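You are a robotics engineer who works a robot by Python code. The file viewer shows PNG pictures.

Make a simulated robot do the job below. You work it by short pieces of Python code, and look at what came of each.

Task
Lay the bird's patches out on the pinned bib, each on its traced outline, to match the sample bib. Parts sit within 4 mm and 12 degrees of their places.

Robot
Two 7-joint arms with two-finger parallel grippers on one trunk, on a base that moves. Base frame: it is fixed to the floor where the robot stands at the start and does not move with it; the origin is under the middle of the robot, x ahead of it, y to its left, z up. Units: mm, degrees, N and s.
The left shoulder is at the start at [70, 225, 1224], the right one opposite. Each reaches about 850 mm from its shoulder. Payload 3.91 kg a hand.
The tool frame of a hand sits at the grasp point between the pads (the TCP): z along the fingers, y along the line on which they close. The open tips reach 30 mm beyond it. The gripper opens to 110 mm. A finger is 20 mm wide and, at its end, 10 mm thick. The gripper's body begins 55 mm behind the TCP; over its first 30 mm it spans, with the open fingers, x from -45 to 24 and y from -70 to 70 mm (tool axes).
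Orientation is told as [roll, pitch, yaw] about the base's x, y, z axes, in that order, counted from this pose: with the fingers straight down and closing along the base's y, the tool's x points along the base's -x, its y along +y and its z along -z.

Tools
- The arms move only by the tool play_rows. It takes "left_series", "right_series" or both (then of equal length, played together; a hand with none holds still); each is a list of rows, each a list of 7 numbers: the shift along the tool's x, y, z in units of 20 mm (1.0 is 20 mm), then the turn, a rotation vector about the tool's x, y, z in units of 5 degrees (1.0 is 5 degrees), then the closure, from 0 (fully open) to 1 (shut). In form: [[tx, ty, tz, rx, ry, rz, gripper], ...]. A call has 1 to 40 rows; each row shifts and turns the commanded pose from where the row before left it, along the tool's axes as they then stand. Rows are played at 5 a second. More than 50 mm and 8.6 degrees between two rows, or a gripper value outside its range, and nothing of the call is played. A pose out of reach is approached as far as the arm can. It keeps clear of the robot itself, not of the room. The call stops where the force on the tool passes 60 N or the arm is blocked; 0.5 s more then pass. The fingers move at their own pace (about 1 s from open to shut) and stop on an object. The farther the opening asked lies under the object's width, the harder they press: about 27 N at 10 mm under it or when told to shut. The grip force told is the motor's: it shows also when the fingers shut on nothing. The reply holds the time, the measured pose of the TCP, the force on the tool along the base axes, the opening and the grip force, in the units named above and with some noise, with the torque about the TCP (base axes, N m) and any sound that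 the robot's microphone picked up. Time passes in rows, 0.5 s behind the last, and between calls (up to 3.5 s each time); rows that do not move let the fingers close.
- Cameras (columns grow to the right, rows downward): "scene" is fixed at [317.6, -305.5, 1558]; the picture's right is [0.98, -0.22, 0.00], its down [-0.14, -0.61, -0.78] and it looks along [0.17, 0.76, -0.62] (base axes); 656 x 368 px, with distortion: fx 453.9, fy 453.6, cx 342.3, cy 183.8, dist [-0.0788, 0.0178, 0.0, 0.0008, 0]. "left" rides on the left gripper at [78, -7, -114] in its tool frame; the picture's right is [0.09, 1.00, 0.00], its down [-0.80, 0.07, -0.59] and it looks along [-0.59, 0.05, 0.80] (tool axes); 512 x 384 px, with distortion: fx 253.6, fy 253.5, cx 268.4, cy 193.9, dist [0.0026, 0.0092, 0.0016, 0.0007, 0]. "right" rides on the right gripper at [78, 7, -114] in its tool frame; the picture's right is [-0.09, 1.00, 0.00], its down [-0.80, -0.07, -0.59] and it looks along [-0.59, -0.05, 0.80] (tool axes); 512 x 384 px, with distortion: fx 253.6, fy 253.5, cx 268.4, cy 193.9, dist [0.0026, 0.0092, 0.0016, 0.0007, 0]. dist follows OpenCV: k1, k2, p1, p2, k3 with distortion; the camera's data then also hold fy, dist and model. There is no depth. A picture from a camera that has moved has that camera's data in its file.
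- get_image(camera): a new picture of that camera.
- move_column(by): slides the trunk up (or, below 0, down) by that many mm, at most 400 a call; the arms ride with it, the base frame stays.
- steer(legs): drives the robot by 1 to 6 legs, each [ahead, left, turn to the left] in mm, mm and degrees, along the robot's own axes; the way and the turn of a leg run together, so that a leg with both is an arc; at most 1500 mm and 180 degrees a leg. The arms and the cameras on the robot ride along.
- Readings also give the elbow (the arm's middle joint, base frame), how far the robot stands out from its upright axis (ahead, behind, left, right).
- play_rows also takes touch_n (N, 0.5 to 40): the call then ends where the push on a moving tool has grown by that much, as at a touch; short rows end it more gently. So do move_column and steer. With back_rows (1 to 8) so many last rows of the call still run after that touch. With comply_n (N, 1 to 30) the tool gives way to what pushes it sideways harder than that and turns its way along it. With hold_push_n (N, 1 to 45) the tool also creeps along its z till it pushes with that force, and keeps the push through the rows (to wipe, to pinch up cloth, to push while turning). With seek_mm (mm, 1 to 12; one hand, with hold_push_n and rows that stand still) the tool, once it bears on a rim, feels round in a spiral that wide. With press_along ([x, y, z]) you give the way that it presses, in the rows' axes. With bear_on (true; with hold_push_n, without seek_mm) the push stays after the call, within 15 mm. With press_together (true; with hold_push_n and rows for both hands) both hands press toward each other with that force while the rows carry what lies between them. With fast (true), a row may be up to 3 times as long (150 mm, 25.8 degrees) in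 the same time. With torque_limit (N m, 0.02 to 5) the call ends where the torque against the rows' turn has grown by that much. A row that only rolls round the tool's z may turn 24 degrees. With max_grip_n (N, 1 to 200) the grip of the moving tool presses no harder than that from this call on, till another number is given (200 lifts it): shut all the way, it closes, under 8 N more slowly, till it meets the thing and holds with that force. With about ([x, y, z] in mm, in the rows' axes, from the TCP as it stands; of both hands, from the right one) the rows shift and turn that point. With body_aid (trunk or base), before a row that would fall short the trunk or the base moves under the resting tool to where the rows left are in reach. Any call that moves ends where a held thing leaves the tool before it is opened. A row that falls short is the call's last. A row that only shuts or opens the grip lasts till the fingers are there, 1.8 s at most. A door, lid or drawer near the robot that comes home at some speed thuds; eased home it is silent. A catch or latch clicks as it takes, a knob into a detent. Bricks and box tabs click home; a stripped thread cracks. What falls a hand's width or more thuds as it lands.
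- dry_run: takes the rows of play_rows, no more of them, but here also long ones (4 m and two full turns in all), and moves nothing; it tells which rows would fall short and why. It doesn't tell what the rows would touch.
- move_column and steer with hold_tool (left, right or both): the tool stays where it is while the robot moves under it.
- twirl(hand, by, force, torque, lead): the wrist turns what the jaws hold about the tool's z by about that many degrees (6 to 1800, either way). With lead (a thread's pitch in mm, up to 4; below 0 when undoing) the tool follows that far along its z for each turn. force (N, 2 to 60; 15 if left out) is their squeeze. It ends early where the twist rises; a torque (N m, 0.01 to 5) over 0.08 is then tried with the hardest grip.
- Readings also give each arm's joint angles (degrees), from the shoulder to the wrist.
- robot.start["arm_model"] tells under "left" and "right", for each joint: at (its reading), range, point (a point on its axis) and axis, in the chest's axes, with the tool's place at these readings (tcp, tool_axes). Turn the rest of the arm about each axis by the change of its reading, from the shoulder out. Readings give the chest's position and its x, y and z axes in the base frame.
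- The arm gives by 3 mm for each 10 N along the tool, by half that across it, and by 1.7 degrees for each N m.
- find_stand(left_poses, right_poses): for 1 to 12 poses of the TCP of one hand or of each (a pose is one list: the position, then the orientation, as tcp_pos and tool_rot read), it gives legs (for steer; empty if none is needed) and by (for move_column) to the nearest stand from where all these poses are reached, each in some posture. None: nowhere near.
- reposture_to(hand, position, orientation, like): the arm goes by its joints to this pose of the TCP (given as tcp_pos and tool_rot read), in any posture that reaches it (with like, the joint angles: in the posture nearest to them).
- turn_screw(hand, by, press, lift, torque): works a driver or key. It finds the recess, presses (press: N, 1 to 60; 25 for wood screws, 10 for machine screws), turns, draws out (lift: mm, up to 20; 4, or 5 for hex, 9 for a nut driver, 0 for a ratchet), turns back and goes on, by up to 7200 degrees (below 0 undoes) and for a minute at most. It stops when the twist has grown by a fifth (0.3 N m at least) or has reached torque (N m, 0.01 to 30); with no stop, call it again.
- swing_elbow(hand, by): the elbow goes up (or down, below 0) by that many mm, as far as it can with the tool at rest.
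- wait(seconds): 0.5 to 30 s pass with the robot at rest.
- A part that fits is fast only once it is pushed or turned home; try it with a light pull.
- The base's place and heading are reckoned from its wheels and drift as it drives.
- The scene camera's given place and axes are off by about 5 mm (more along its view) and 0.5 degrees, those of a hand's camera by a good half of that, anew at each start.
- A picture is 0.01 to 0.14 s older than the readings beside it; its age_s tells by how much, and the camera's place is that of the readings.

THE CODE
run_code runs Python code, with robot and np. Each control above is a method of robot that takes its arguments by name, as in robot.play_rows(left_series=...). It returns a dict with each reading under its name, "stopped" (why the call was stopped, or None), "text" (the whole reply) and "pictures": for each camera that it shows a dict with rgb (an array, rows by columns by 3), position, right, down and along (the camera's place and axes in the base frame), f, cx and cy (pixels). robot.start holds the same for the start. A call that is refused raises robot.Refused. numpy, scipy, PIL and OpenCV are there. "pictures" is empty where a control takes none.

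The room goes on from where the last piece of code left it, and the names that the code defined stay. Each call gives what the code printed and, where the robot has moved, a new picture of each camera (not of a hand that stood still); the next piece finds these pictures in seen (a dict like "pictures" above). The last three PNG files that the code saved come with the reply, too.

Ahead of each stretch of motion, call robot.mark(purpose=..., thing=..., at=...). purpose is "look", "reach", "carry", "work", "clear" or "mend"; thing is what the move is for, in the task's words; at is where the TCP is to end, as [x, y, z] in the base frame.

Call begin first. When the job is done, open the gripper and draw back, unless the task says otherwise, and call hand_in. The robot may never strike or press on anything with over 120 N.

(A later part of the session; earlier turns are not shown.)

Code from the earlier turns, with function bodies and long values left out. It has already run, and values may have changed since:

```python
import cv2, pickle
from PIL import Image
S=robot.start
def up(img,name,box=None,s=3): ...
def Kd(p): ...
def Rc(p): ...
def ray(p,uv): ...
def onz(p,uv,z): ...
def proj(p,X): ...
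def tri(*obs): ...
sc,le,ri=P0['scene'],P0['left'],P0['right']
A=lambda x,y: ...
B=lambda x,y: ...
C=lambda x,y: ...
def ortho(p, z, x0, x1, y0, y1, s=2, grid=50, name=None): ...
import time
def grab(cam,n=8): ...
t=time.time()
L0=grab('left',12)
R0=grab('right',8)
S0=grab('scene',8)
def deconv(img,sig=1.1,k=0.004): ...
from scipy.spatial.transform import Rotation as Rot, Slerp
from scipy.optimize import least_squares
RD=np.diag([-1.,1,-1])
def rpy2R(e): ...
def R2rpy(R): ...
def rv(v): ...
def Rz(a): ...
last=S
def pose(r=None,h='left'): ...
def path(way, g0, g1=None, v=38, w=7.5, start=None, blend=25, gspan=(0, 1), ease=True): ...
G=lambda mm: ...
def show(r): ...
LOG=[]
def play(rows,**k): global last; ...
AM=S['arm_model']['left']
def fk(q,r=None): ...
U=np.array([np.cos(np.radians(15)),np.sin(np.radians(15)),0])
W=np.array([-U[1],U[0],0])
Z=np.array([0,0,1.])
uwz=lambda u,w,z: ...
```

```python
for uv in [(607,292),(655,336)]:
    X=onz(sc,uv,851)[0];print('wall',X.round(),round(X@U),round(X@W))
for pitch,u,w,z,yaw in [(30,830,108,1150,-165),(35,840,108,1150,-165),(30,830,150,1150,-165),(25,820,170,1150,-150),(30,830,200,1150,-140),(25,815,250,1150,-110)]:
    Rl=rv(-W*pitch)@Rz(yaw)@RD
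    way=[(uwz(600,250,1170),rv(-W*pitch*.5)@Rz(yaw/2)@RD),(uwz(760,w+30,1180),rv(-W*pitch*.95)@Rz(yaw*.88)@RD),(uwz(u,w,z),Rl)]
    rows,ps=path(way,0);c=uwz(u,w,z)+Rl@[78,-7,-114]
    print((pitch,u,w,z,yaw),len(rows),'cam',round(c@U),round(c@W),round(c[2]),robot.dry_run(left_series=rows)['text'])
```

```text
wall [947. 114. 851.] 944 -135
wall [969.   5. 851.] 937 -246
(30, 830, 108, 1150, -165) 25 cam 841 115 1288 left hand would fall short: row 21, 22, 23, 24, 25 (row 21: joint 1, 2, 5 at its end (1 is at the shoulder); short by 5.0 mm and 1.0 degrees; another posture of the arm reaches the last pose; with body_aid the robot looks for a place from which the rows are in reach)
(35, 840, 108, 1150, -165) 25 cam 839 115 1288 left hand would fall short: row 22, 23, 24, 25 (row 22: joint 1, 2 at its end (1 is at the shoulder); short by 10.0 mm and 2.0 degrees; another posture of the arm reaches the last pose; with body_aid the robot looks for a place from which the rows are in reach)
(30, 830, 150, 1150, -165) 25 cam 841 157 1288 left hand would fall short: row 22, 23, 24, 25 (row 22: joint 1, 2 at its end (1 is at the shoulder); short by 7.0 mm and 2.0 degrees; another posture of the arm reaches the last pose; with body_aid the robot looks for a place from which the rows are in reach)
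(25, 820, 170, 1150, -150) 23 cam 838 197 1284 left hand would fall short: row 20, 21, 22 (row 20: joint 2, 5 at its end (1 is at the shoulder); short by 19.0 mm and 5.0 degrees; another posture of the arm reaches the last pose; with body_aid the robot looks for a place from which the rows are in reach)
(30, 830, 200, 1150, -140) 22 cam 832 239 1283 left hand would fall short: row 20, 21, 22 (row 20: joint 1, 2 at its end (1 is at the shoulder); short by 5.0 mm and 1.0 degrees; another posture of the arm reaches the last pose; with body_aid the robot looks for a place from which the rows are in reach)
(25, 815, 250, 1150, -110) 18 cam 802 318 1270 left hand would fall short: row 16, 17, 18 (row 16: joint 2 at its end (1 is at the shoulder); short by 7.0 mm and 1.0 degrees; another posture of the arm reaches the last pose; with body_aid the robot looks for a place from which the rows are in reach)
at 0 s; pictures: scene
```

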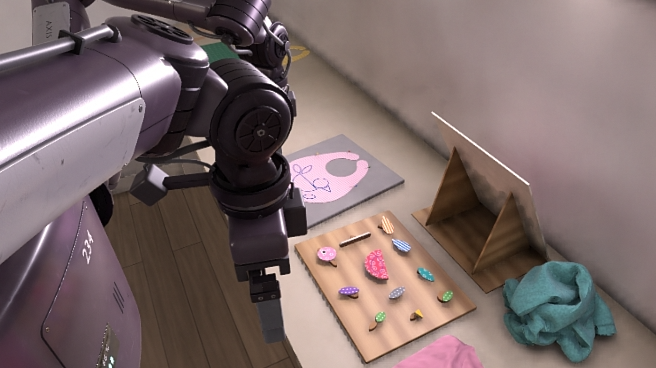

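```python
RNG=np.array(AM['range'])
def ik(p,R,q0,wm=0.02,wq=0.0):
    mid=RNG.mean(1);half=(RNG[:,1]-RNG[:,0])/2
    def f(q):
        a,b,_=fk(q);return np.r_[a-p,3*np.degrees(Rot.from_matrix(R.T@b).as_rotvec()),wm*50*((q-mid)/half)**2,wq*(q-q0)]
    s=least_squares(f,np.clip(q0,RNG[:,0]+1,RNG[:,1]-1),bounds=(RNG[:,0],RNG[:,1]));return s.x.round(0),round(float(np.linalg.norm(s.fun[:6])),1),fk(s.x)[2][3].round()
q0=np.array([100,50,-70,80,-30,50,0.])
for nm,p,R in [('look20',uwz(820,108,1150),rv(-W*20)@Rz(-165)@RD),('look25',uwz(835,108,1140),rv(-W*25)@Rz(-165)@RD),
   ('mid',[480,300,1050],Rz(-75)@RD),('mid2',[480,300,1100],Rz(-75)@RD),('pick',[520,270,900],Rz(-90)@RD),('pickfar',[620,160,900],Rz(-90)@RD),('place',[420,580,895],Rz(-70)@RD)]:
    for s in (1,-1):
        q=q0.copy();q[2]*=s;print(nm,*ik(np.array(p,float),R,q))
```

```text
look20 [ 110.    7. -147.   18.  -63.   47.  -51.] 15.5 [ 357.  250. 1311.]
look20 [ 99.  -3. 147.   2. -84. 109. -66.] 104.3 [ 369.  218. 1256.]
look25 [ 108.    6. -147.   16.  -58.   45.  -48.] 9.8 [ 361.  248. 1299.]
look25 [ 99.  -5. 147.   2. -84. 106. -64.] 123.7 [ 370.  212. 1252.]
mid [ 131.   50. -129.  101.  -80.   23.   59.] 0.0 [ 232.  447. 1348.]
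mid [108. -14. 147.  54. -84. 115.   6.] 106.1 [ 354.  161. 1300.]
mid2 [ 141.   46. -135.  100.  -81.   31.   58.] 0.0 [ 219.  432. 1383.]
mid2 [117. -16. 147.  60. -84. 115.   3.] 94.7 [ 337.  153. 1341.]
pick [ 101.   44. -118.   88.  -70.    8.   44.] 0.0 [ 295.  422. 1258.]
pick [ 71.  -5. 147.   2. -84. 115.  10.] 90.9 [ 349.  212. 1111.]
pickfar [  97.   13. -123.   54.  -68.   24.   44.] 0.0 [ 366.  276. 1249.]
pickfar [ 76. -16. 147.   2. -84. 115.  21.] 66.6 [ 349.  155. 1135.]
place [ 80.  79. -90.  71. -80.   1.  12.] 0.0 [ 146.  516. 1210.]
place [111.  20. 127.  80.  48.  27.  97.] 0.0 [ 333.  342. 1312.]
at 0 s; pictures: none, as the robot has not moved
```

```python
pm=uwz(565,175,1060);Rm=Rz(-75)@RD
qm,e,_=ik(pm,Rm,q0);print(qm,e,pm)
qs=np.array(S['left_joint angles'])
for f in np.linspace(0,1,11):
    a,b,pts=fk(qs+(qm-qs)*f);print(a.round(),round(a@U),b[:,2].round(2),pts[3].round())
for pitch,u,w,z in [(28,835,120,1140),(30,845,120,1140),(30,850,120,1130),(27,835,120,1130)]:
    Rl=rv(-W*pitch)@Rz(-165)@RD;c=uwz(u,w,z)+Rl@[78,-7,-114]
    print(pitch,u,z,'cam',round(c@U),round(c[2]),*ik(uwz(u,w,z),Rl,q0))
```

```text
[ 132.   48. -132.   95.  -79.   26.   55.] 0.0 [ 500.45475896  315.26978008 1060.        ]
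[ 342.  378. 1112.] 428 [ 0. -0. -1.] [  59.  462. 1408.]
[ 343.  396. 1099.] 434 [ 0.07 -0.15 -0.99] [  34.  488. 1365.]
[ 350.  397. 1077.] 441 [ 0.11 -0.3  -0.95] [  27.  507. 1319.]
[ 365.  382. 1054.] 451 [ 0.13 -0.42 -0.9 ] [  38.  520. 1276.]
[ 384.  354. 1034.] 462 [ 0.11 -0.52 -0.85] [  64.  526. 1242.]
[ 404.  321. 1020.] 473 [ 0.06 -0.57 -0.82] [ 101.  525. 1222.]
[ 423.  289. 1012.] 484 [-0.   -0.56 -0.83] [ 142.  518. 1219.]
[ 441.  267. 1009.] 495 [-0.06 -0.5  -0.86] [ 182.  505. 1233.]
[ 459.  262. 1012.] 511 [-0.08 -0.38 -0.92] [ 214.  487. 1263.]
[ 479.  278. 1027.] 535 [-0.06 -0.21 -0.98] [ 234.  464. 1306.]
[ 501.  317. 1059.] 566 [ 0.   -0.01 -1.  ] [ 237.  439. 1355.]
28 835 1140 cam 850 1277 [ 108.    7. -147.   16.  -58.   44.  -49.] 1.7 [ 360.  253. 1299.]
30 845 1140 cam 856 1278 [ 107.    7. -147.   15.  -56.   42.  -48.] 2.3 [ 362.  252. 1294.]
30 850 1130 cam 861 1268 [ 106.    7. -147.   14.  -54.   42.  -47.] 3.7 [ 363.  253. 1287.]
27 835 1130 cam 853 1267 [ 107.    7. -147.   15.  -58.   44.  -49.] 2.7 [ 362.  253. 1294.]
at 0 s; pictures: none, as the robot has not moved
```

```python
pl=uwz(832,120,1140);Rl=rv(-W*29)@Rz(-165)@RD
robot.mark(purpose='look',thing='sample bib',at=[float(x) for x in pl])
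last=robot.reposture_to(hand='left',position=[float(x) for x in pm],orientation=[0,0,-75],like=[float(x) for x in qm]);LOG.append(last);show(last)
L1=grab('left',10);L1['tcp']=pose();L0['tcp']=pose(S)
up(deconv(L1['avg'],1.0),'a.png',(60,0,470,260),3.5)
rows,ps=path([(uwz(640,160,1165),rv(-W*12)@Rz(-115)@RD),(uwz(770,130,1185),rv(-W*27)@Rz(-155)@RD),(pl,Rl)],0,blend=60)
print(len(rows),robot.dry_run(left_series=rows)['text'])
for q,Q in ps:
    t=q+Q@[-10,0,30];b=q+Q@[-45,0,-55];print(round(t@U),round(t[2]),'|',round(b@U),round(b[2]))
```

```text
None {'tcp_pos': [500.0, 314.3, 1058.6], 'tool_rot': [-0.1, -0.2, -75.0], 'contact_force': [-0.3, 0.0, -0.3], 'moment': [-0.04, -0.02, -0.02], 'grip_width': 109.9, 'finger_force': 0.0, 'joint angles': [132.1, 48.4, -131.2, 95.9, -79.9, 25.6, 54.9], 'elbow': [232.3, 441.0, 1355.0]} t 5.3
16 every row is in reach
569 1036 | 567 1121
580 1050 | 571 1135
592 1068 | 577 1152
605 1086 | 583 1169
618 1104 | 589 1185
633 1120 | 597 1200
650 1131 | 608 1209
670 1138 | 622 1213
692 1142 | 639 1213
715 1145 | 656 1213
737 1148 | 674 1214
760 1151 | 693 1213
786 1144 | 716 1203
811 1128 | 740 1186
829 1115 | 757 1173
838 1109 | 766 1166
at 5 s; pictures: scene, left, a.png
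```

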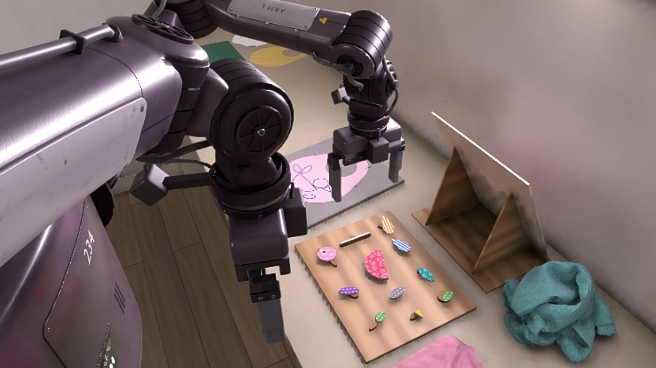

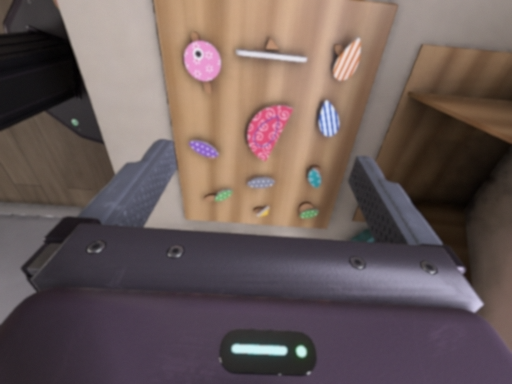

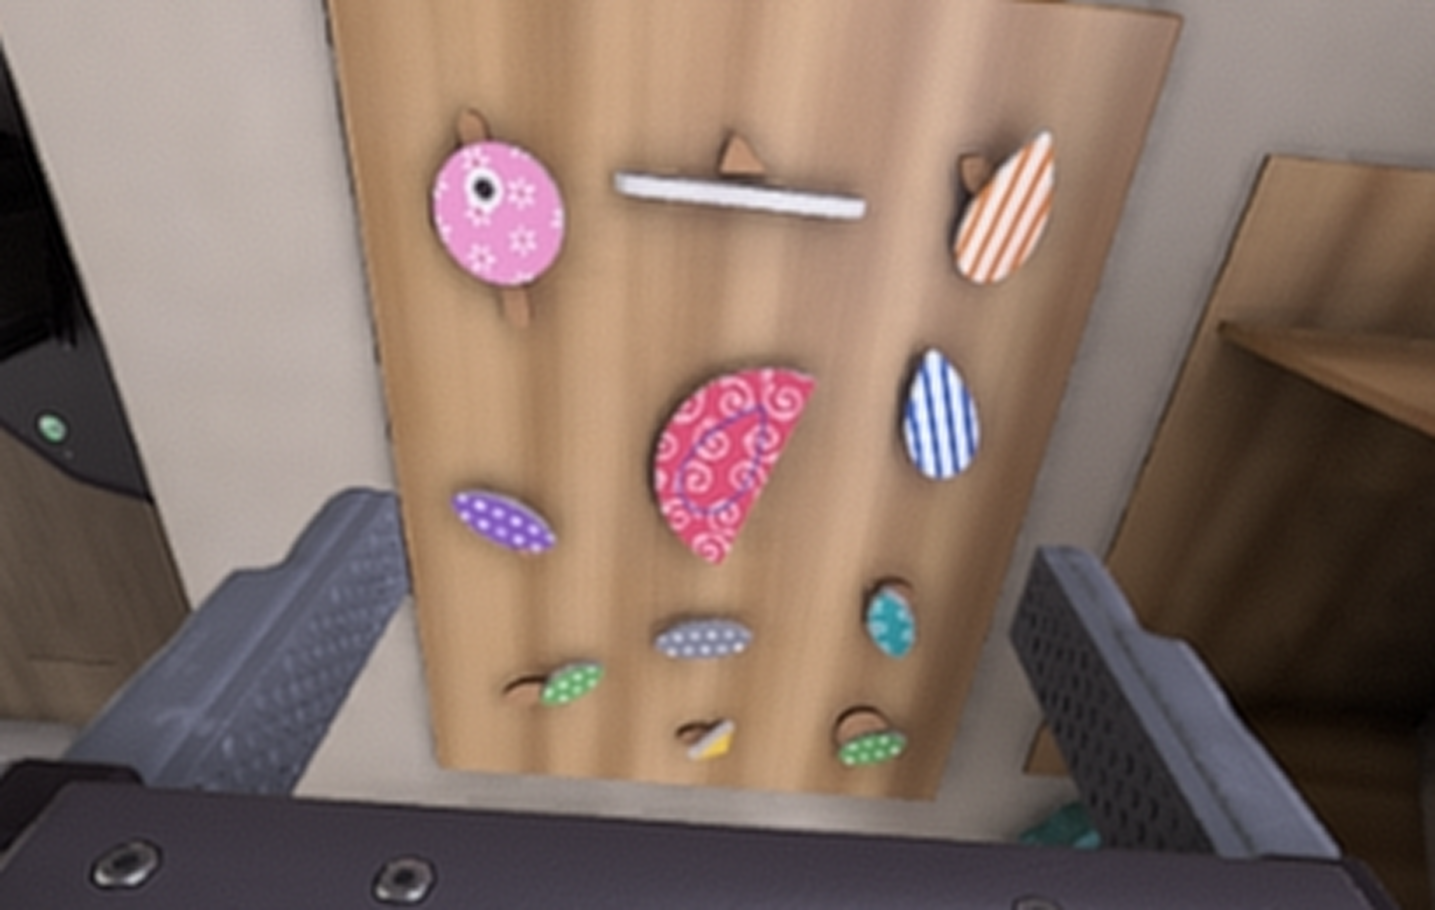

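```python
rows,ps=path([(uwz(640,160,1180),rv(-W*12)@Rz(-115)@RD),(uwz(775,130,1200),rv(-W*28)@Rz(-155)@RD),(pl,Rl)],0,blend=60)
d=robot.dry_run(left_series=rows)['text'];print(d)
if 'every row' in d:
    play(rows)
    L2=grab('left',20);L2['tcp']=pose();print(pl,R2rpy(Rl))
    up(deconv(L2['avg'],1.0),'a.png',(150,90,390,250),6)
```

```text
every row is in reach
None {'tcp_pos': [773.5, 332.4, 1143.4], 'tool_rot': [-0.3, 29.0, -165.2], 'contact_force': [0.3, 0.3, 0.2], 'moment': [0.0, 0.02, -0.02], 'grip_width': 109.9, 'finger_force': 0.0, 'joint angles': [110.5, 10.0, -139.3, 20.4, -62.0, 35.5, -52.9], 'elbow': [354.8, 266.0, 1315.2]} t 9.6
  > left joints allow a turn about the tool's z of: [130.0, -230.0]
[ 772.59200206  331.24854468 1140.        ] [ 1.27222187e-14  2.90000000e+01 -1.65000000e+02]
at 10 s; pictures: scene, left, a.png
```

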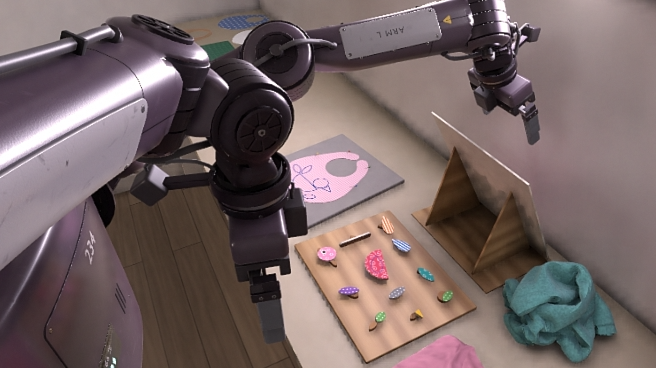

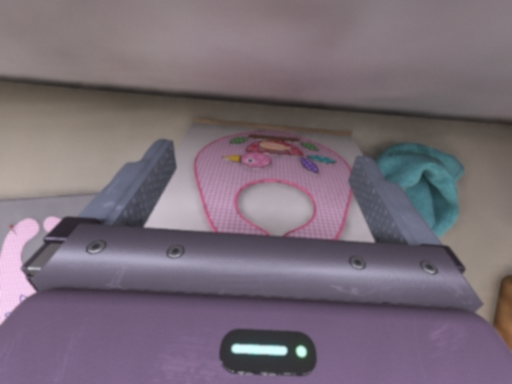

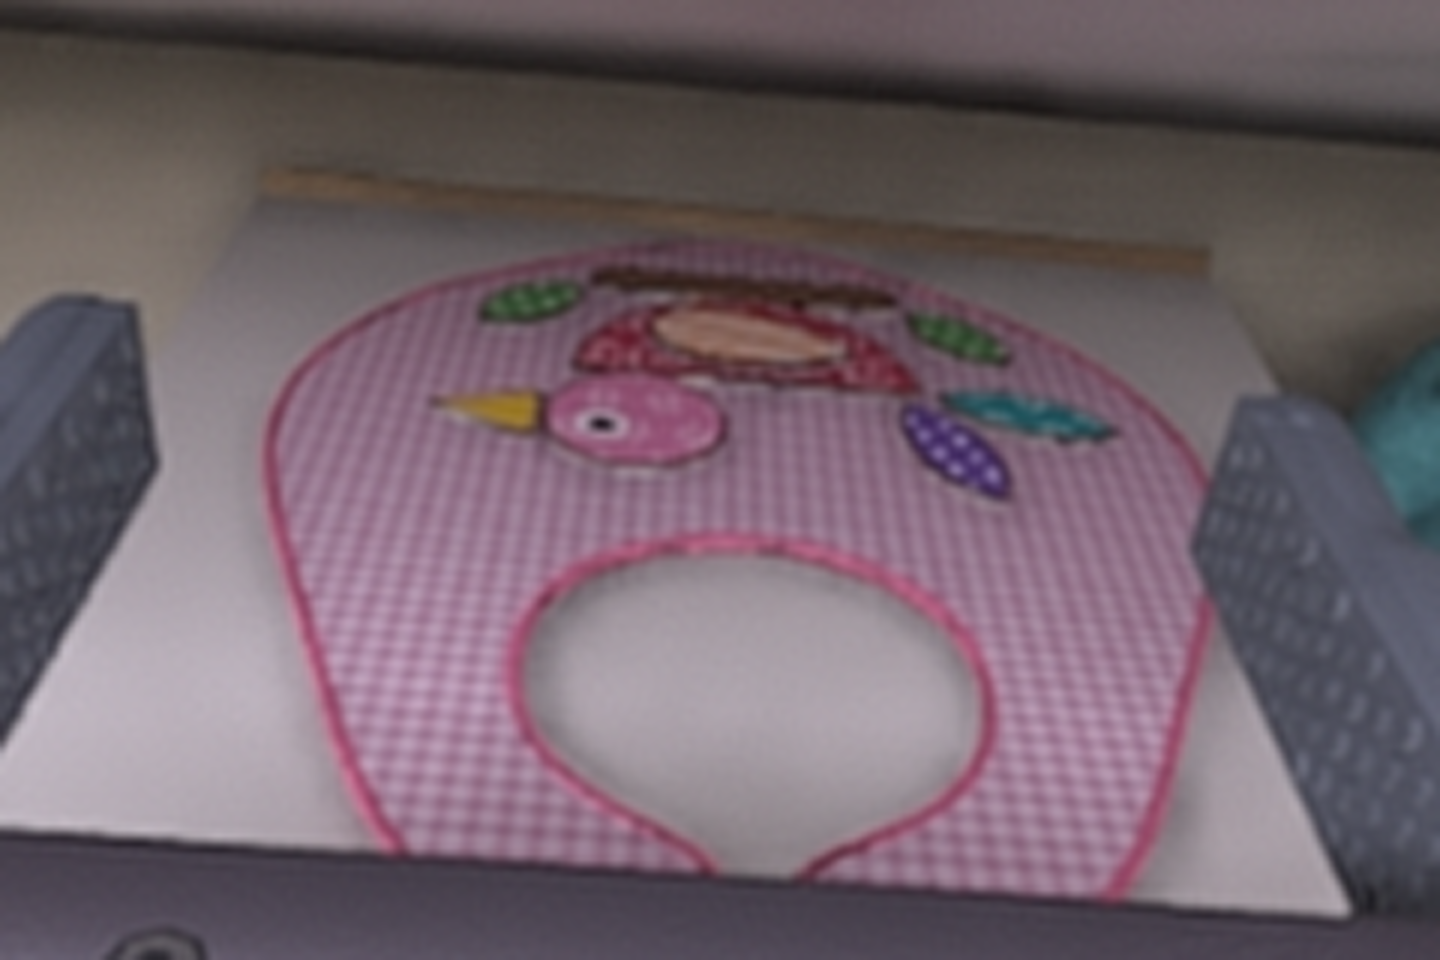

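```python
def pj(p,X):
    Xc=(X-p['position'])@Rc(p).T
    a=Xc[...,0]/Xc[...,2];b=Xc[...,1]/Xc[...,2];k1,k2,p1,p2,k3=p['dist'];r2=a*a+b*b;f=1+k1*r2+k2*r2*r2
    return np.stack([p['f']*(a*f+2*p1*a*b+p2*(r2+2*a*a))+p['cx'],p['fy']*(b*f+p1*(r2+2*b*b)+2*p2*a*b)+p['cy']],-1)
def planeview(p,img,o,ex,ey,xr,yr,s=6):
    xs=xr[0]+(np.arange(int((xr[1]-xr[0])*s)))/s;ys=yr[1]-(np.arange(int((yr[1]-yr[0])*s)))/s
    X=o+xs[None,:,None]*ex+ys[:,None,None]*ey;uv=pj(p,X).astype('f4')
    return cv2.remap(img,uv[...,0],uv[...,1],cv2.INTER_LANCZOS4)
L2b=grab('left',24);print(L2['sd'],L2b['sd'],L2b['position'],L2['position'])
img=deconv((L2['avg']+L2b['avg'])/2*1.35,1.05,0.003)
ey=-U*np.sin(np.radians(30))+Z*np.cos(np.radians(30));nn=np.cross(W,ey)
im=planeview(L2,img,uwz(900,108,858)+nn*6,W,ey,(-110,110),(0,190),6);Image.fromarray(im).save('a.png')
up(img[::-1,::-1].copy(),'b.png',(511-345,383-180,511-215,383-125),11)
```

```text
4.64048433303833 4.8001275062561035 [ 784.9  343.5 1281.3] [ 784.9  343.5 1281.3]
at 10 s; pictures: a.png, b.png
```

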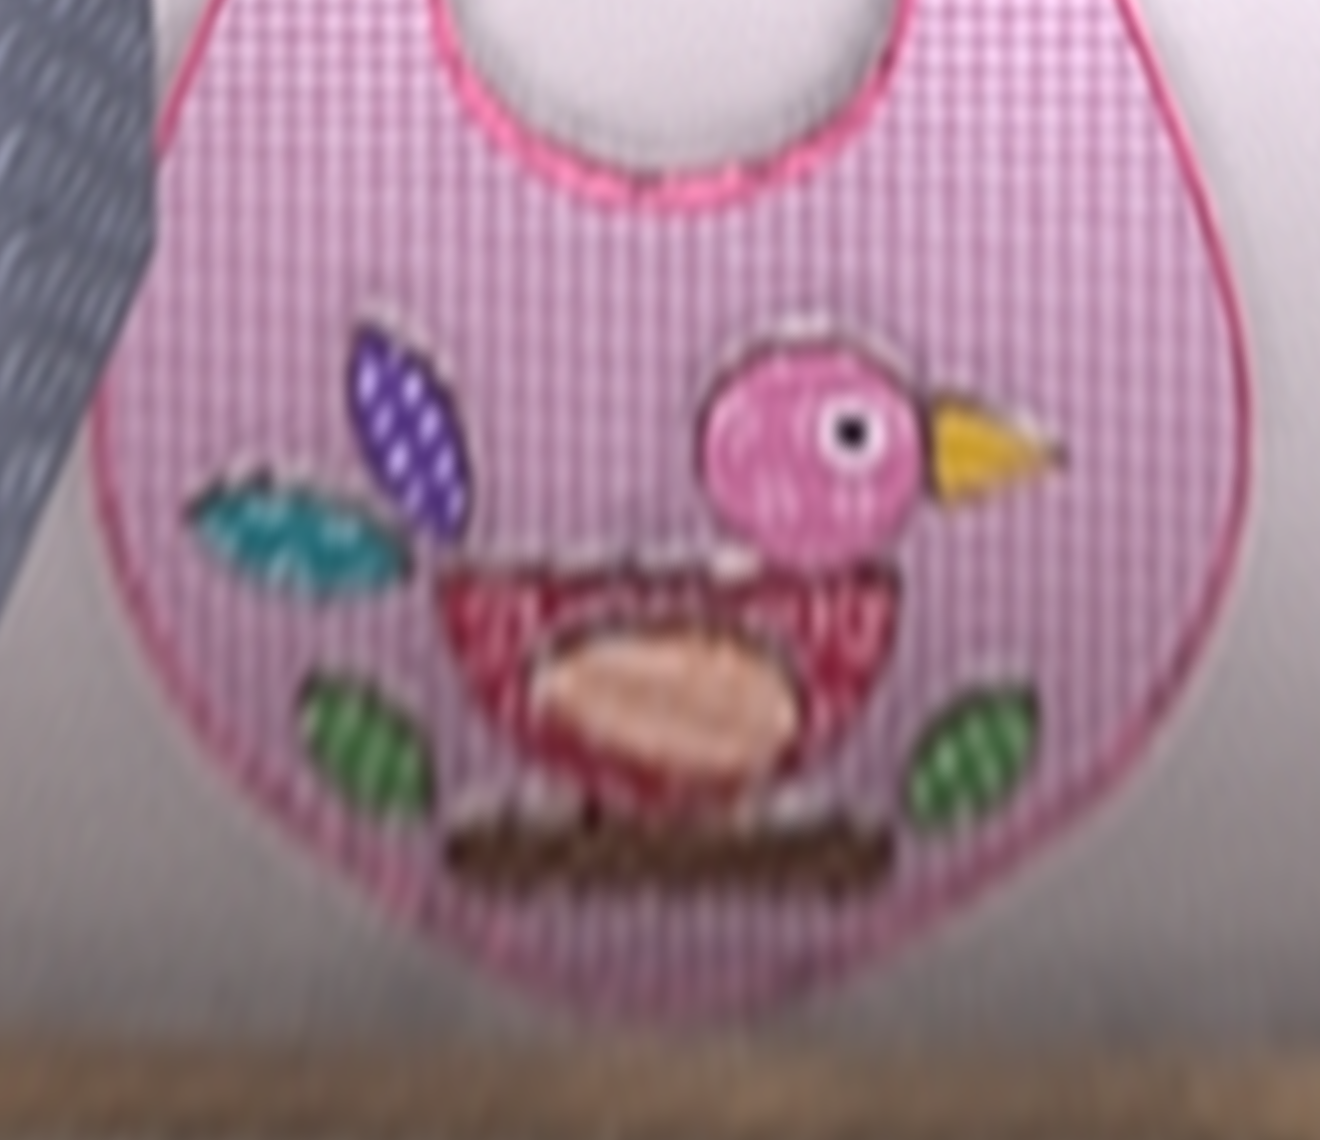

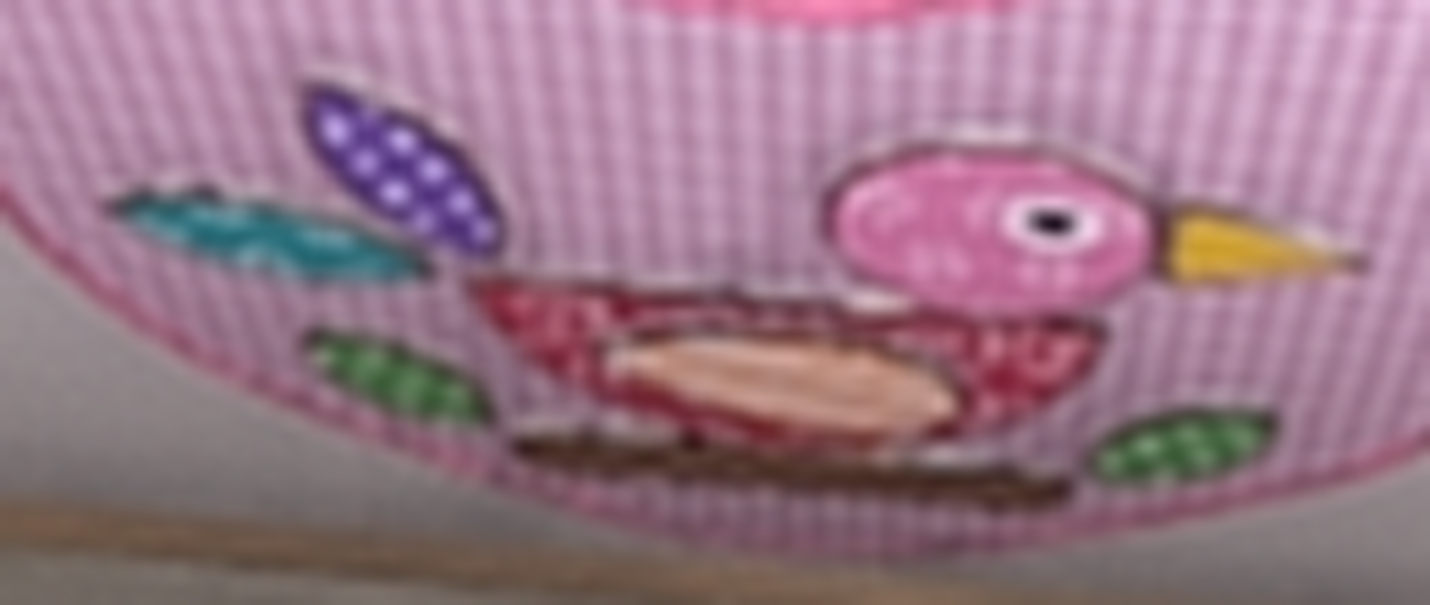

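```python
D=lambda x,y:(60+(x+.5)/3.5-.5,(y+.5)/3.5-.5)
E0=lambda x,y:(60+(x+.5)/6-.5,80+(y+.5)/6-.5)
a,ea=tri((L1,D(617,183)),(L0,E0(1057,445)));b,eb=tri((L1,D(865,209)),(L0,E0(1117,682)))
print(a,ea,b,eb,np.linalg.norm(a-b),np.degrees(np.arctan2(*(b-a)[1::-1])))
print('eye',tri((L1,D(484,188)),(L0,E0(995,316))))
print('FL',tri((L1,D(1183,16)),(L0,E0(1340,833))))
# finger tip corners in the tool frame
def tool_cam(p):
    t,R=p['tcp'];q=dict(p);q['position']=R.T@(p['position']-t)
    for k in('right','down','along'):q[k]=R.T@p[k]
    return q
for L in (L0,L1,L2):
    q=tool_cam(L);print(q['position'].round(2),q['right'].round(4),q['along'].round(4))
F=lambda x,y:(150+(x+.5)/6-.5,90+(y+.5)/6-.5)
print(onz(q,[F(136,303),F(159,462),F(1239,397),F(1191,547),F(65,294),F(1315,399)],30).round(1))
ph=np.r_[((a+b)/2)[:2],962];Rh=Rz(-167)@RD
rows,ps=path([(uwz(775,130,1200),rv(-W*28)@Rz(-165)@RD),(uwz(620,180,1185),rv(-W*14)@Rz(-165)@RD),(ph,Rh)],0,G(26),blend=60,gspan=(.4,.9))
print(len(rows),robot.dry_run(left_series=rows)['text'])
for q,Q in ps:
    t=q+Q@[-10,0,30];b_=q+Q@[100,0,-100];print(round(t@U),round(t[2]),'| cam',round(b_@U),round(b_[2]))
```

```text
[453.7 340.9 868.2] [0.7, 0.7] [526.5 359.9 871.4] [1.2, 1.2] 75.30657341826145 14.627281479044786
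eye (array([417.1, 326.3, 873.3]), [1.2, 1.2])
FL (array([593.4, 433.5, 854.9]), [1.1, 1.1])
[  78.9    -6.1  -114.49] [ 8.98e-02  9.96e-01 -2.00e-04] [-0.5919  0.0536  0.8042]
[  79.55   -6.11 -114.67] [0.0869 0.9962 0.0011] [-0.59    0.0506  0.8059]
[  78.98   -8.42 -113.85] [8.680e-02 9.963e-01 5.000e-04] [-0.5926  0.0513  0.8038]
[[  8.6 -61.2  30. ]
 [-10.2 -61.3  30. ]
 [  7.8  53.6  30. ]
 [-11.3  53.7  30. ]
 [  8.9 -68.3  30. ]
 [  8.3  61.6  30. ]]
15 every row is in reach
828 1122 | cam 862 1289
807 1143 | cam 842 1309
779 1161 | cam 815 1327
745 1165 | cam 790 1329
708 1162 | cam 762 1323
672 1158 | cam 734 1317
640 1149 | cam 712 1303
617 1129 | cam 696 1280
602 1100 | cam 686 1248
592 1065 | cam 682 1210
582 1030 | cam 677 1171
572 995 | cam 673 1132
563 963 | cam 668 1097
557 942 | cam 666 1074
554 932 | cam 664 1062
at 10 s; pictures: scene
```

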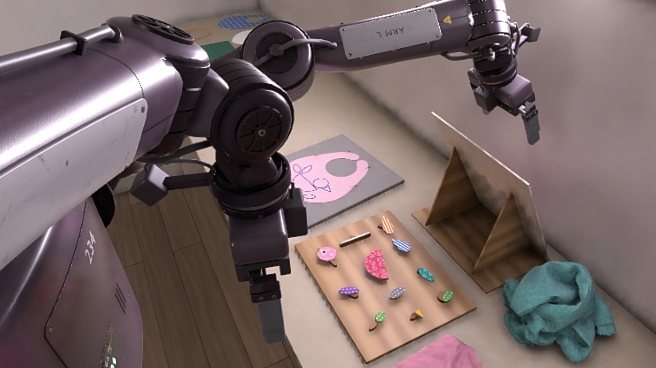

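```python
a5=np.radians(5);pt=np.radians(36.43)
Mr=np.array([np.sin(a5),np.cos(a5),0]);Ma=np.array([-np.sin(pt)*np.cos(a5),np.sin(pt)*np.sin(a5),np.cos(pt)]);MR=np.array([Mr,np.cross(Ma,Mr),Ma]);Mp=np.array([78.3,-6.85,-114.3])
def tcp_of(p):
    R=Rot.from_matrix(Rc(p).T@MR).as_matrix();return p['position']-R@Mp,R
def cur():
    r=robot.get_image(camera='left');return tcp_of(r['pictures']['left'])
for L in(L0,L1,L2):
    t,R=tcp_of(L);print(t.round(1),R2rpy(R).round(2),L['tcp'][0])
VIEWS={'L0':L0,'L1':L1,'L2':L2}
def shot(name,n=10):
    p=grab('left',n);p['tcp']=pose();p['dc']=deconv(p['avg'],1.0);p['open']=last['left_grip_width'];VIEWS[name]=p
    t,R=tcp_of(p);print(name,'tcp by camera',t.round(1),R2rpy(R).round(2));return p
for L in(L0,L1,L2):L['dc']=deconv(L['avg'],1.0);L['open']=110
robot.mark(purpose='reach',thing='branch patch',at=[float(ph[0]),float(ph[1]),890.])
rows,ps=path([(uwz(775,130,1200),rv(-W*28)@Rz(-165)@RD),(uwz(620,180,1185),rv(-W*14)@Rz(-165)@RD),(ph,Rz(-165.5)@RD)],0,G(26),blend=60,gspan=(.4,.9),start=cur())
play(rows);L3=shot('L3');print(ph)
up(L3['dc'],'a.png',(0,0,512,250),3)
```

```text
[ 343.3  381.8 1110. ] [-0.08 -0.03  0.15] [ 343.8  380.8 1109.8]
[ 500.2  315.9 1058.8] [ -0.17  -0.08 -75.01] [ 500.   314.3 1058.6]
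[ 773.7  334.1 1143.4] [  -0.33   28.92 -165.22] [ 773.5  332.4 1143.4]
None {'tcp_pos': [488.6, 347.7, 958.4], 'tool_rot': [0.1, 0.3, -165.5], 'contact_force': [-0.2, 0.9, 0.1], 'moment': [0.02, 0.01, 0.02], 'grip_width': 26.0, 'finger_force': 0.2, 'joint angles': [120.8, 55.6, -132.5, 97.2, -71.4, 14.5, -37.8], 'elbow': [232.4, 463.1, 1308.0]} t 13.7
  > left joints allow a turn about the tool's z of: [130.0, -210.0]
L3 tcp by camera [489.1 349.5 958.5] [ 1.6000e-01  1.6000e-01 -1.6557e+02]
[490.1 350.4 962. ]
at 14 s; pictures: scene, left, a.png
```

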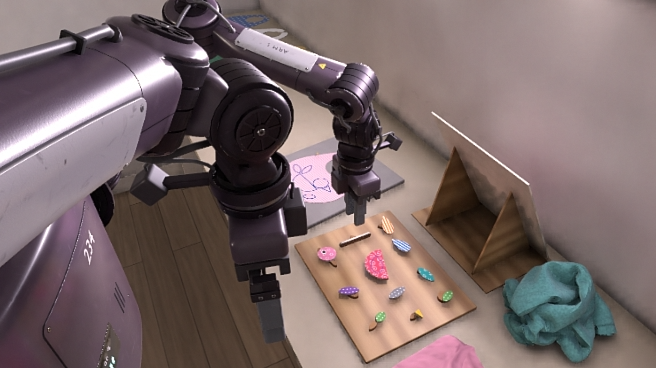

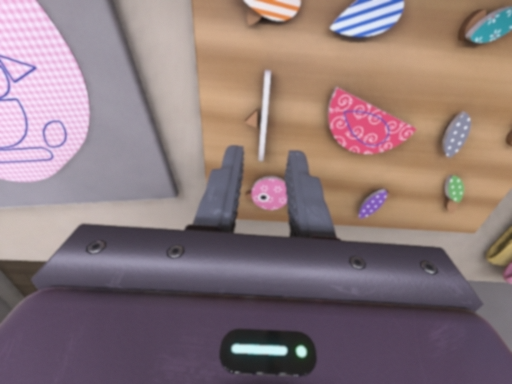

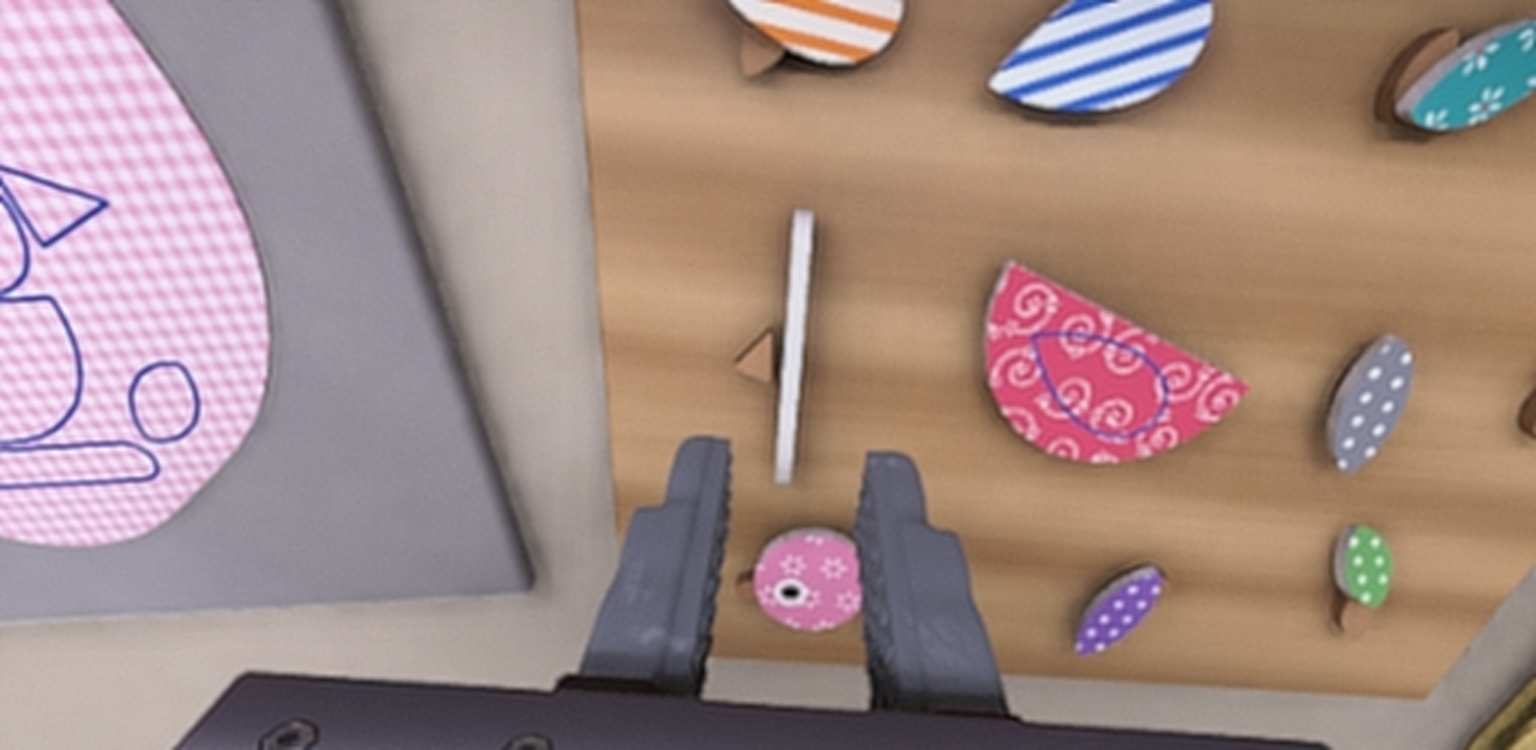

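```python
def tiles(items,name,half=16,s=10,cols=4,marks=None):
    # items: (label,view,(u,v)); tile centre = that pixel
    out=[]
    for lab,p,uv in items:
        n=2*half*s;g=(np.arange(n)-n/2)/s
        mx,my=np.meshgrid(g+uv[0],g+uv[1]);im=cv2.remap(p.get('dc',p['rgb']),mx.astype('f4'),my.astype('f4'),cv2.INTER_LANCZOS4)
        c=n//2
        for d in(-1,1):
            cv2.line(im,(c+d*5,c),(c+d*22,c),(0,255,0),1);cv2.line(im,(c,c+d*5),(c,c+d*22),(0,255,0),1)
        cv2.putText(im,lab,(4,16),0,.55,(255,255,0),2);out.append(im)
    while len(out)%cols:out.append(out[0]*0)
    Image.fromarray(np.vstack([np.hstack(out[i:i+cols]) for i in range(0,len(out),cols)])).save(name)
H3=lambda x,y:((x+.5)/3-.5,(y+.5)/3-.5)
S9=lambda x,y:(305+(x+.5)/9-.5,205+(y+.5)/9-.5)
R9=lambda x,y:(325+(x+.5)/9-.5,100+(y+.5)/9-.5)
VIEWS['S0']=S0;VIEWS['R0']=R0
OBS={'eye':{'L0':E0(995,316),'L1':D(484,188),'L3':H3(790,592),'S0':S9(170,423),'R0':R9(1136,191)},
'bodyA':{'L0':E0(937,691),'L1':D(818,376),'L3':H3(1010,261),'S0':S9(684,396)},
'bodyB':{'L1':D(718,567),'L3':H3(1251,385),'S0':S9(753,664)},
'NL':{'L0':E0(1196,76),'S0':A(99,621),'R0':C(986,121)},
'FL':{'L0':E0(1340,833),'L1':D(1183,16),'S0':S9(757,45),'R0':R9(1317,822)},
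'NR':{'L0':B(59,328),'L1':D(441,768),'L3':H3(1427,698),'S0':A(386,1088),'R0':C(93,406)},
'FR':{'L1':D(937,800),'S0':A(825,870)},
'matNR':{'L0':E0(1350,186),'L3':H3(527,592)},
'tri':{'L0':E0(1143,547),'L1':D(736,132),'L3':H3(736,362)},
'wingtip':{'L1':D(768,407),'L3':H3(1031,335)},
'bluetip':{'L0':E0(1020,773),'L1':D(932,349),'L3':H3(988,88)},
'flower1':{'L0':E0(1008,357),'L1':D(522,192),'L3':H3(792,565)},
'flower2':{'L0':E0(957,364),'L1':D(522,240),'L3':H3(833,568)},
'flower3':{'L0':E0(917,319),'L1':D(481,258),'L3':H3(848,601)}}
it=[(k+' '+v,VIEWS[v],uv) for k in OBS for v,uv in OBS[k].items() if v[0]=='L']
tiles(it,'a.png',half=10,s=10,cols=7)
```

```text
at 14 s; pictures: a.png
```

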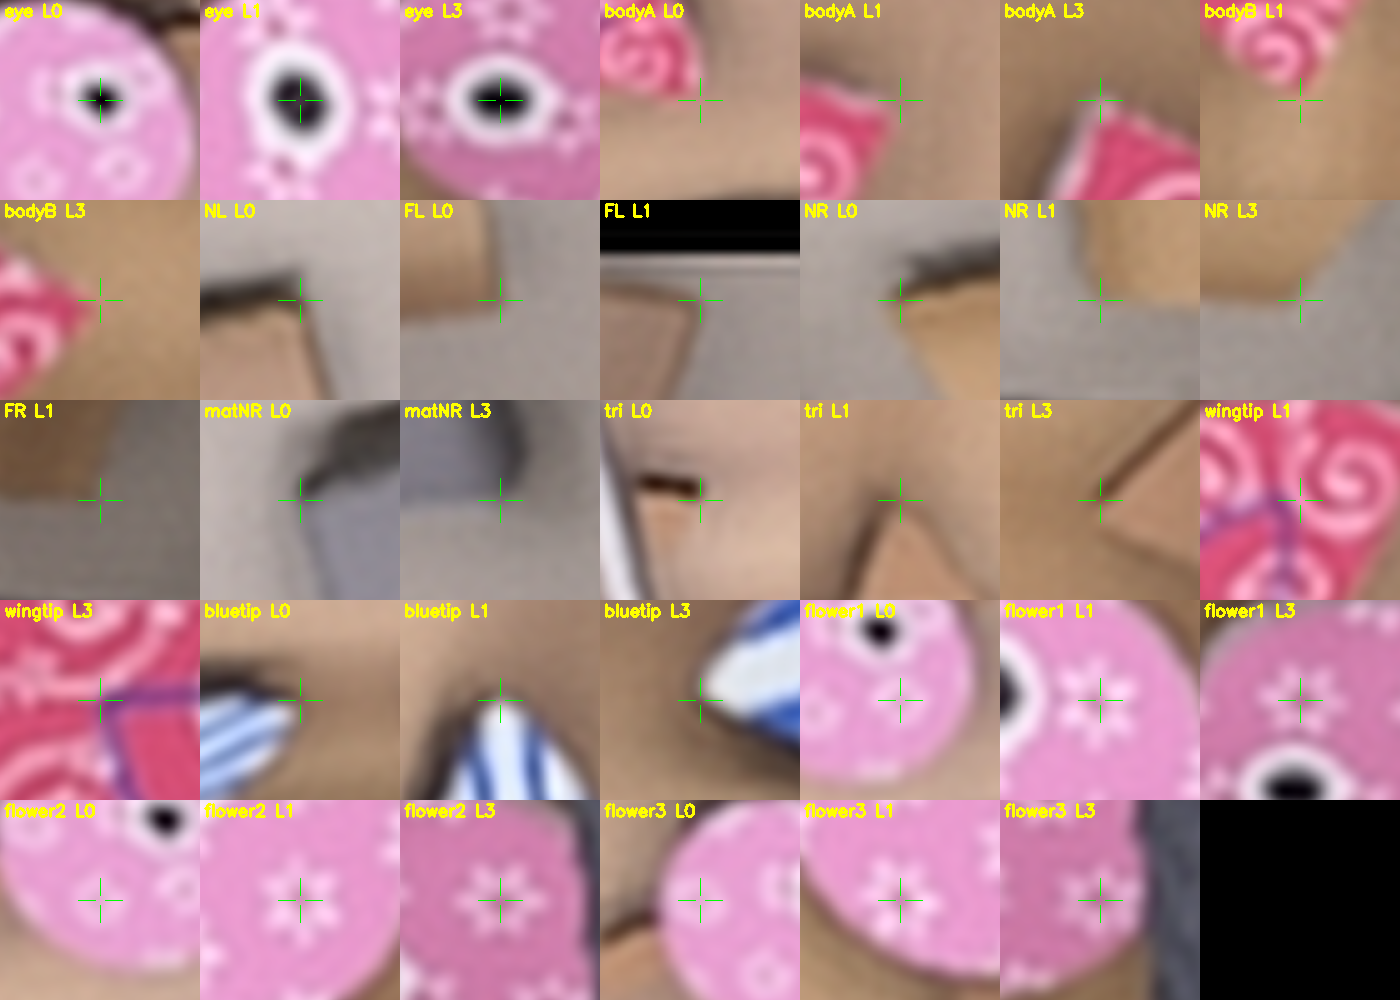

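```python
for k,v,d in [('NL','L0',(0,.8)),('wingtip','L1',(-1.2,-.5)),('wingtip','L3',(0,-.3)),('tri','L3',(-.3,1.5)),('bodyA','L1',(-.3,.5)),('NR','L0',(-1.2,.3)),('FR','L1',(-.7,0))]:
    OBS[k][v]=tuple(np.add(OBS[k][v],d))
def corr(p,c):
    q=dict(p);R=Rc(p);q['position']=p['position']+c[:3]@R;Q=rv(c[3:6])@R;q['right'],q['down'],q['along']=Q;return q
TC=dict(L3);TC['position']=Mp;TC['right'],TC['down'],TC['along']=MR
FING=[(H3(729,439),H3(868,452),26.0),(F(136,303),F(1239,397),109.9),(F(159,462),F(1191,547),109.9)]
def ba(usef=True,extra=None):
    keys=list(OBS);X0=np.array([tri(*[(VIEWS[v],uv) for v,uv in OBS[k].items()])[0] for k in keys])
    lv=sorted({v for k in keys for v in OBS[k] if v[0]=='L'});nb=18+6*len(lv)
    def f(x,verb=False):
        c={'L':x[:6],'S':x[6:12],'R':x[12:18]};X=x[nb:].reshape(-1,3);cams={v:corr(VIEWS[v],c[v[0]]) for v in VIEWS};r=[]
        for i,v in enumerate(lv):
            e=x[18+6*i:24+6*i];cams[v]=corr(cams[v],e);r+=list(e/[.3,.3,.3,.05,.05,.05])
        for k,P in zip(keys,X):
            es={v:pj(cams[v],P)-uv for v,uv in OBS[k].items()};sg=.2 if k.startswith(('eye','flow','dot')) else .5
            for e in es.values():r+=list(e/sg)
            if verb:print(k,P.round(1),{v:e.round(1).tolist() for v,e in es.items()})
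        r+=list(x[:6]/[2.5,2.5,2.5,.25,.25,.25])+list(x[6:12]/[4,4,7,.4,.4,.4])+list(x[12:18]/[2.5,2.5,2.5,.25,.25,.25])
        zs=np.array([X[keys.index(k)][2] for k in('NL','FL','NR','FR')]);r+=list((zs-zs.mean())/.1)
        tc=corr(TC,c['L'])
        for a,b,w in FING:
            q=onz(tc,[a,b],30)
            if usef:r.append((q[0,1]+q[1,1])/2/.5)
            if verb:print(q.round(1).tolist())
        return np.array(r)
    s=least_squares(f,np.r_[np.zeros(nb),X0.ravel()],loss='soft_l1');f(s.x,True)
    sd=np.sqrt(np.diag(np.linalg.inv(s.jac.T@s.jac)))
    print('L',s.x[:6].round(2),sd[:6].round(2),'\nS',s.x[6:12].round(2),'\nR',s.x[12:18].round(2),'cost',s.cost,'\n',s.x[18:nb].reshape(-1,6).round(2),'\ncam in tool',corr(TC,s.x[:6])['position'])
    return {'L':s.x[:6],'S':s.x[6:12],'R':s.x[12:18]},dict(zip(keys,s.x[nb:].reshape(-1,3)))
CAL,PTS=ba(False)
```

```text
eye [419.2 327.4 870.4] {'L0': [0.2, -0.1], 'L1': [-0.0, 0.1], 'L3': [0.1, -0.0], 'S0': [0.1, -0.0], 'R0': [0.1, -0.0]}
bodyA [535.5 309.3 870.8] {'L0': [0.0, -0.2], 'L1': [0.3, 0.6], 'L3': [-0.2, 0.0], 'S0': [-0.3, 0.0]}
bodyB [528.3 230.5 869.6] {'L1': [0.4, -0.6], 'L3': [0.2, 0.2], 'S0': [-0.1, 0.2]}
NL [363.4 372.3 858.1] {'L0': [0.1, 0.3], 'S0': [-0.3, -0.3], 'R0': [-0.4, -0.3]}
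FL [593.  433.9 858.1] {'L0': [-0.1, 0.6], 'L1': [-0.2, -0.3], 'S0': [0.0, 0.4], 'R0': [-0.1, 0.3]}
NR [443.3  75.4 858.1] {'L0': [-0.0, 0.1], 'L1': [0.2, 0.0], 'L3': [-0.5, 0.1], 'S0': [0.0, 0.3], 'R0': [-0.1, 0.3]}
FR [672.2 137.2 858. ] {'L1': [-0.2, 0.2], 'S0': [0.1, -0.4]}
matNR [382.8 410.7 861.7] {'L0': [0.3, 0.1], 'L3': [0.2, 0.1]}
tri [485.  366.1 865.7] {'L0': [-0.1, 0.0], 'L1': [-0.1, 0.2], 'L3': [-0.2, -0.1]}
wingtip [521.3 295.4 871.6] {'L1': [0.0, -0.1], 'L3': [0.1, 0.0]}
bluetip [566.  331.4 870.6] {'L0': [-1.0, 0.4], 'L1': [-0.5, -0.1], 'L3': [-0.2, -0.2]}
flower1 [429.9 330.4 870.7] {'L0': [0.0, 0.1], 'L1': [-0.2, -0.0], 'L3': [0.1, -0.1]}
flower2 [432.9 317.5 870.4] {'L0': [-0.1, -0.0], 'L1': [0.1, -0.0], 'L3': [-0.0, 0.0]}
flower3 [421.9 308.  870.3] {'L0': [-0.1, -0.0], 'L1': [0.0, -0.0], 'L3': [-0.0, 0.0]}
[[8.7, -14.0, 30.0], [8.3, 14.6, 30.0]]
[[8.9, -56.4, 30.0], [8.3, 56.9, 30.0]]
[[-9.6, -56.4, 30.0], [-10.6, 57.1, 30.0]]
L [ 2.79 -1.86  1.87  0.26  0.08  0.07] [0.72 1.88 2.17 0.2  0.14 0.14] 
S [ 0.18  0.17 -4.16  0.09  0.09 -0.01] 
R [ 0.84  0.34 -3.48  0.06 -0.21  0.09] cost 13.843381456183312 
 [[-0.    0.16 -0.02  0.04  0.01 -0.01]
 [-0.08 -0.16 -0.01 -0.02  0.    0.02]
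 [ 0.11 -0.02  0.05 -0.   -0.01 -0.01]] 
cam in tool [  78.92885642   -4.10021302 -111.68910429]
at 14 s; pictures: none, as the robot has not moved
```

```python
CAL,PTS=ba(True)
# finger travel gives the depth of the tips: shift the camera along the tool so that tips lie at z=30, centred in x
tc=corr(TC,CAL['L']);q=[onz(tc,[a,b],30) for a,b,w in FING]
scl=((q[1][1,1]-q[1][0,1])-(q[0][1,1]-q[0][0,1]))/83.9;print(scl,(30-tc['position'][2])*(1-1/scl))
cam=lambda v:corr(VIEWS[v],CAL[v[0]])
ab=np.radians(-70);BX=np.array([np.cos(ab),np.sin(ab),0]);BY=np.cross(Z,BX)
o=np.array([430,582,862.])
ims=[planeview(cam(v),VIEWS[v].get('dc',VIEWS[v]['rgb']),o,BX,BY,(-100,100),(-70,60),5) for v in('L0','L3')]
Image.fromarray(np.vstack(ims)).save('a.png')
im=planeview(cam('L3'),L3['dc'],np.array([0,0,870.5]),np.array([0,-1.,0]),np.array([1.,0,0]),(-400,-120),(395,620),5);Image.fromarray(im).save('b.png')
im=planeview(cam('L1'),L1['dc'],np.array([0,0,870.5]),np.array([0,-1.,0]),np.array([1.,0,0]),(-410,-120),(395,660),5);Image.fromarray(im).save('c.png')
```

```text
eye [419.1 327.4 870.2] {'L0': [0.2, -0.1], 'L1': [-0.0, 0.1], 'L3': [0.1, -0.0], 'S0': [0.1, -0.0], 'R0': [0.1, -0.0]}
bodyA [535.4 309.4 870.5] {'L0': [0.0, -0.2], 'L1': [0.3, 0.6], 'L3': [-0.2, 0.0], 'S0': [-0.3, 0.0]}
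bodyB [528.3 230.6 869.4] {'L1': [0.4, -0.5], 'L3': [0.2, 0.2], 'S0': [-0.1, 0.2]}
NL [363.4 372.3 857.8] {'L0': [0.1, 0.3], 'S0': [-0.3, -0.3], 'R0': [-0.4, -0.3]}
FL [592.9 434.  857.8] {'L0': [-0.1, 0.7], 'L1': [-0.2, -0.3], 'S0': [0.0, 0.4], 'R0': [-0.1, 0.3]}
NR [443.3  75.5 857.8] {'L0': [-0.1, 0.1], 'L1': [0.2, 0.1], 'L3': [-0.6, 0.1], 'S0': [0.0, 0.3], 'R0': [-0.1, 0.3]}
FR [672.2 137.4 857.8] {'L1': [-0.2, 0.2], 'S0': [0.1, -0.4]}
matNR [382.7 410.7 861.4] {'L0': [0.3, 0.1], 'L3': [0.2, 0.1]}
tri [484.9 366.1 865.5] {'L0': [-0.0, 0.0], 'L1': [-0.1, 0.2], 'L3': [-0.2, -0.1]}
wingtip [521.3 295.5 871.3] {'L1': [0.0, -0.1], 'L3': [0.1, 0.0]}
bluetip [566.  331.4 870.3] {'L0': [-1.0, 0.4], 'L1': [-0.5, -0.1], 'L3': [-0.1, -0.2]}
flower1 [429.9 330.4 870.4] {'L0': [0.1, 0.1], 'L1': [-0.2, -0.0], 'L3': [0.1, -0.1]}
flower2 [432.8 317.5 870.2] {'L0': [-0.1, -0.0], 'L1': [0.1, -0.0], 'L3': [-0.0, 0.0]}
flower3 [421.8 308.1 870.1] {'L0': [-0.1, -0.0], 'L1': [0.0, -0.0], 'L3': [-0.0, 0.0]}
[[8.8, -14.2, 30.0], [8.4, 14.4, 30.0]]
[[9.0, -56.5, 30.0], [8.4, 56.6, 30.0]]
[[-9.5, -56.5, 30.0], [-10.5, 56.8, 30.0]]
L [ 2.49 -1.92  2.08  0.24  0.04  0.07] [0.51 1.91 2.18 0.2  0.12 0.14] 
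S [ 0.18  0.2  -3.88  0.1   0.1   0.  ] 
R [ 0.87  0.23 -3.22  0.06 -0.22  0.1 ] cost 14.016976400415103 
 [[ 0.03  0.16 -0.02  0.04  0.   -0.01]
 [-0.05 -0.19 -0.02 -0.03 -0.    0.01]
 [ 0.18  0.    0.07 -0.   -0.01 -0.  ]] 
cam in tool [  78.82724008   -4.3977976  -111.49082592]
1.0073400793670846 1.0309863702037565
at 14 s; pictures: a.png, b.png, c.png
```

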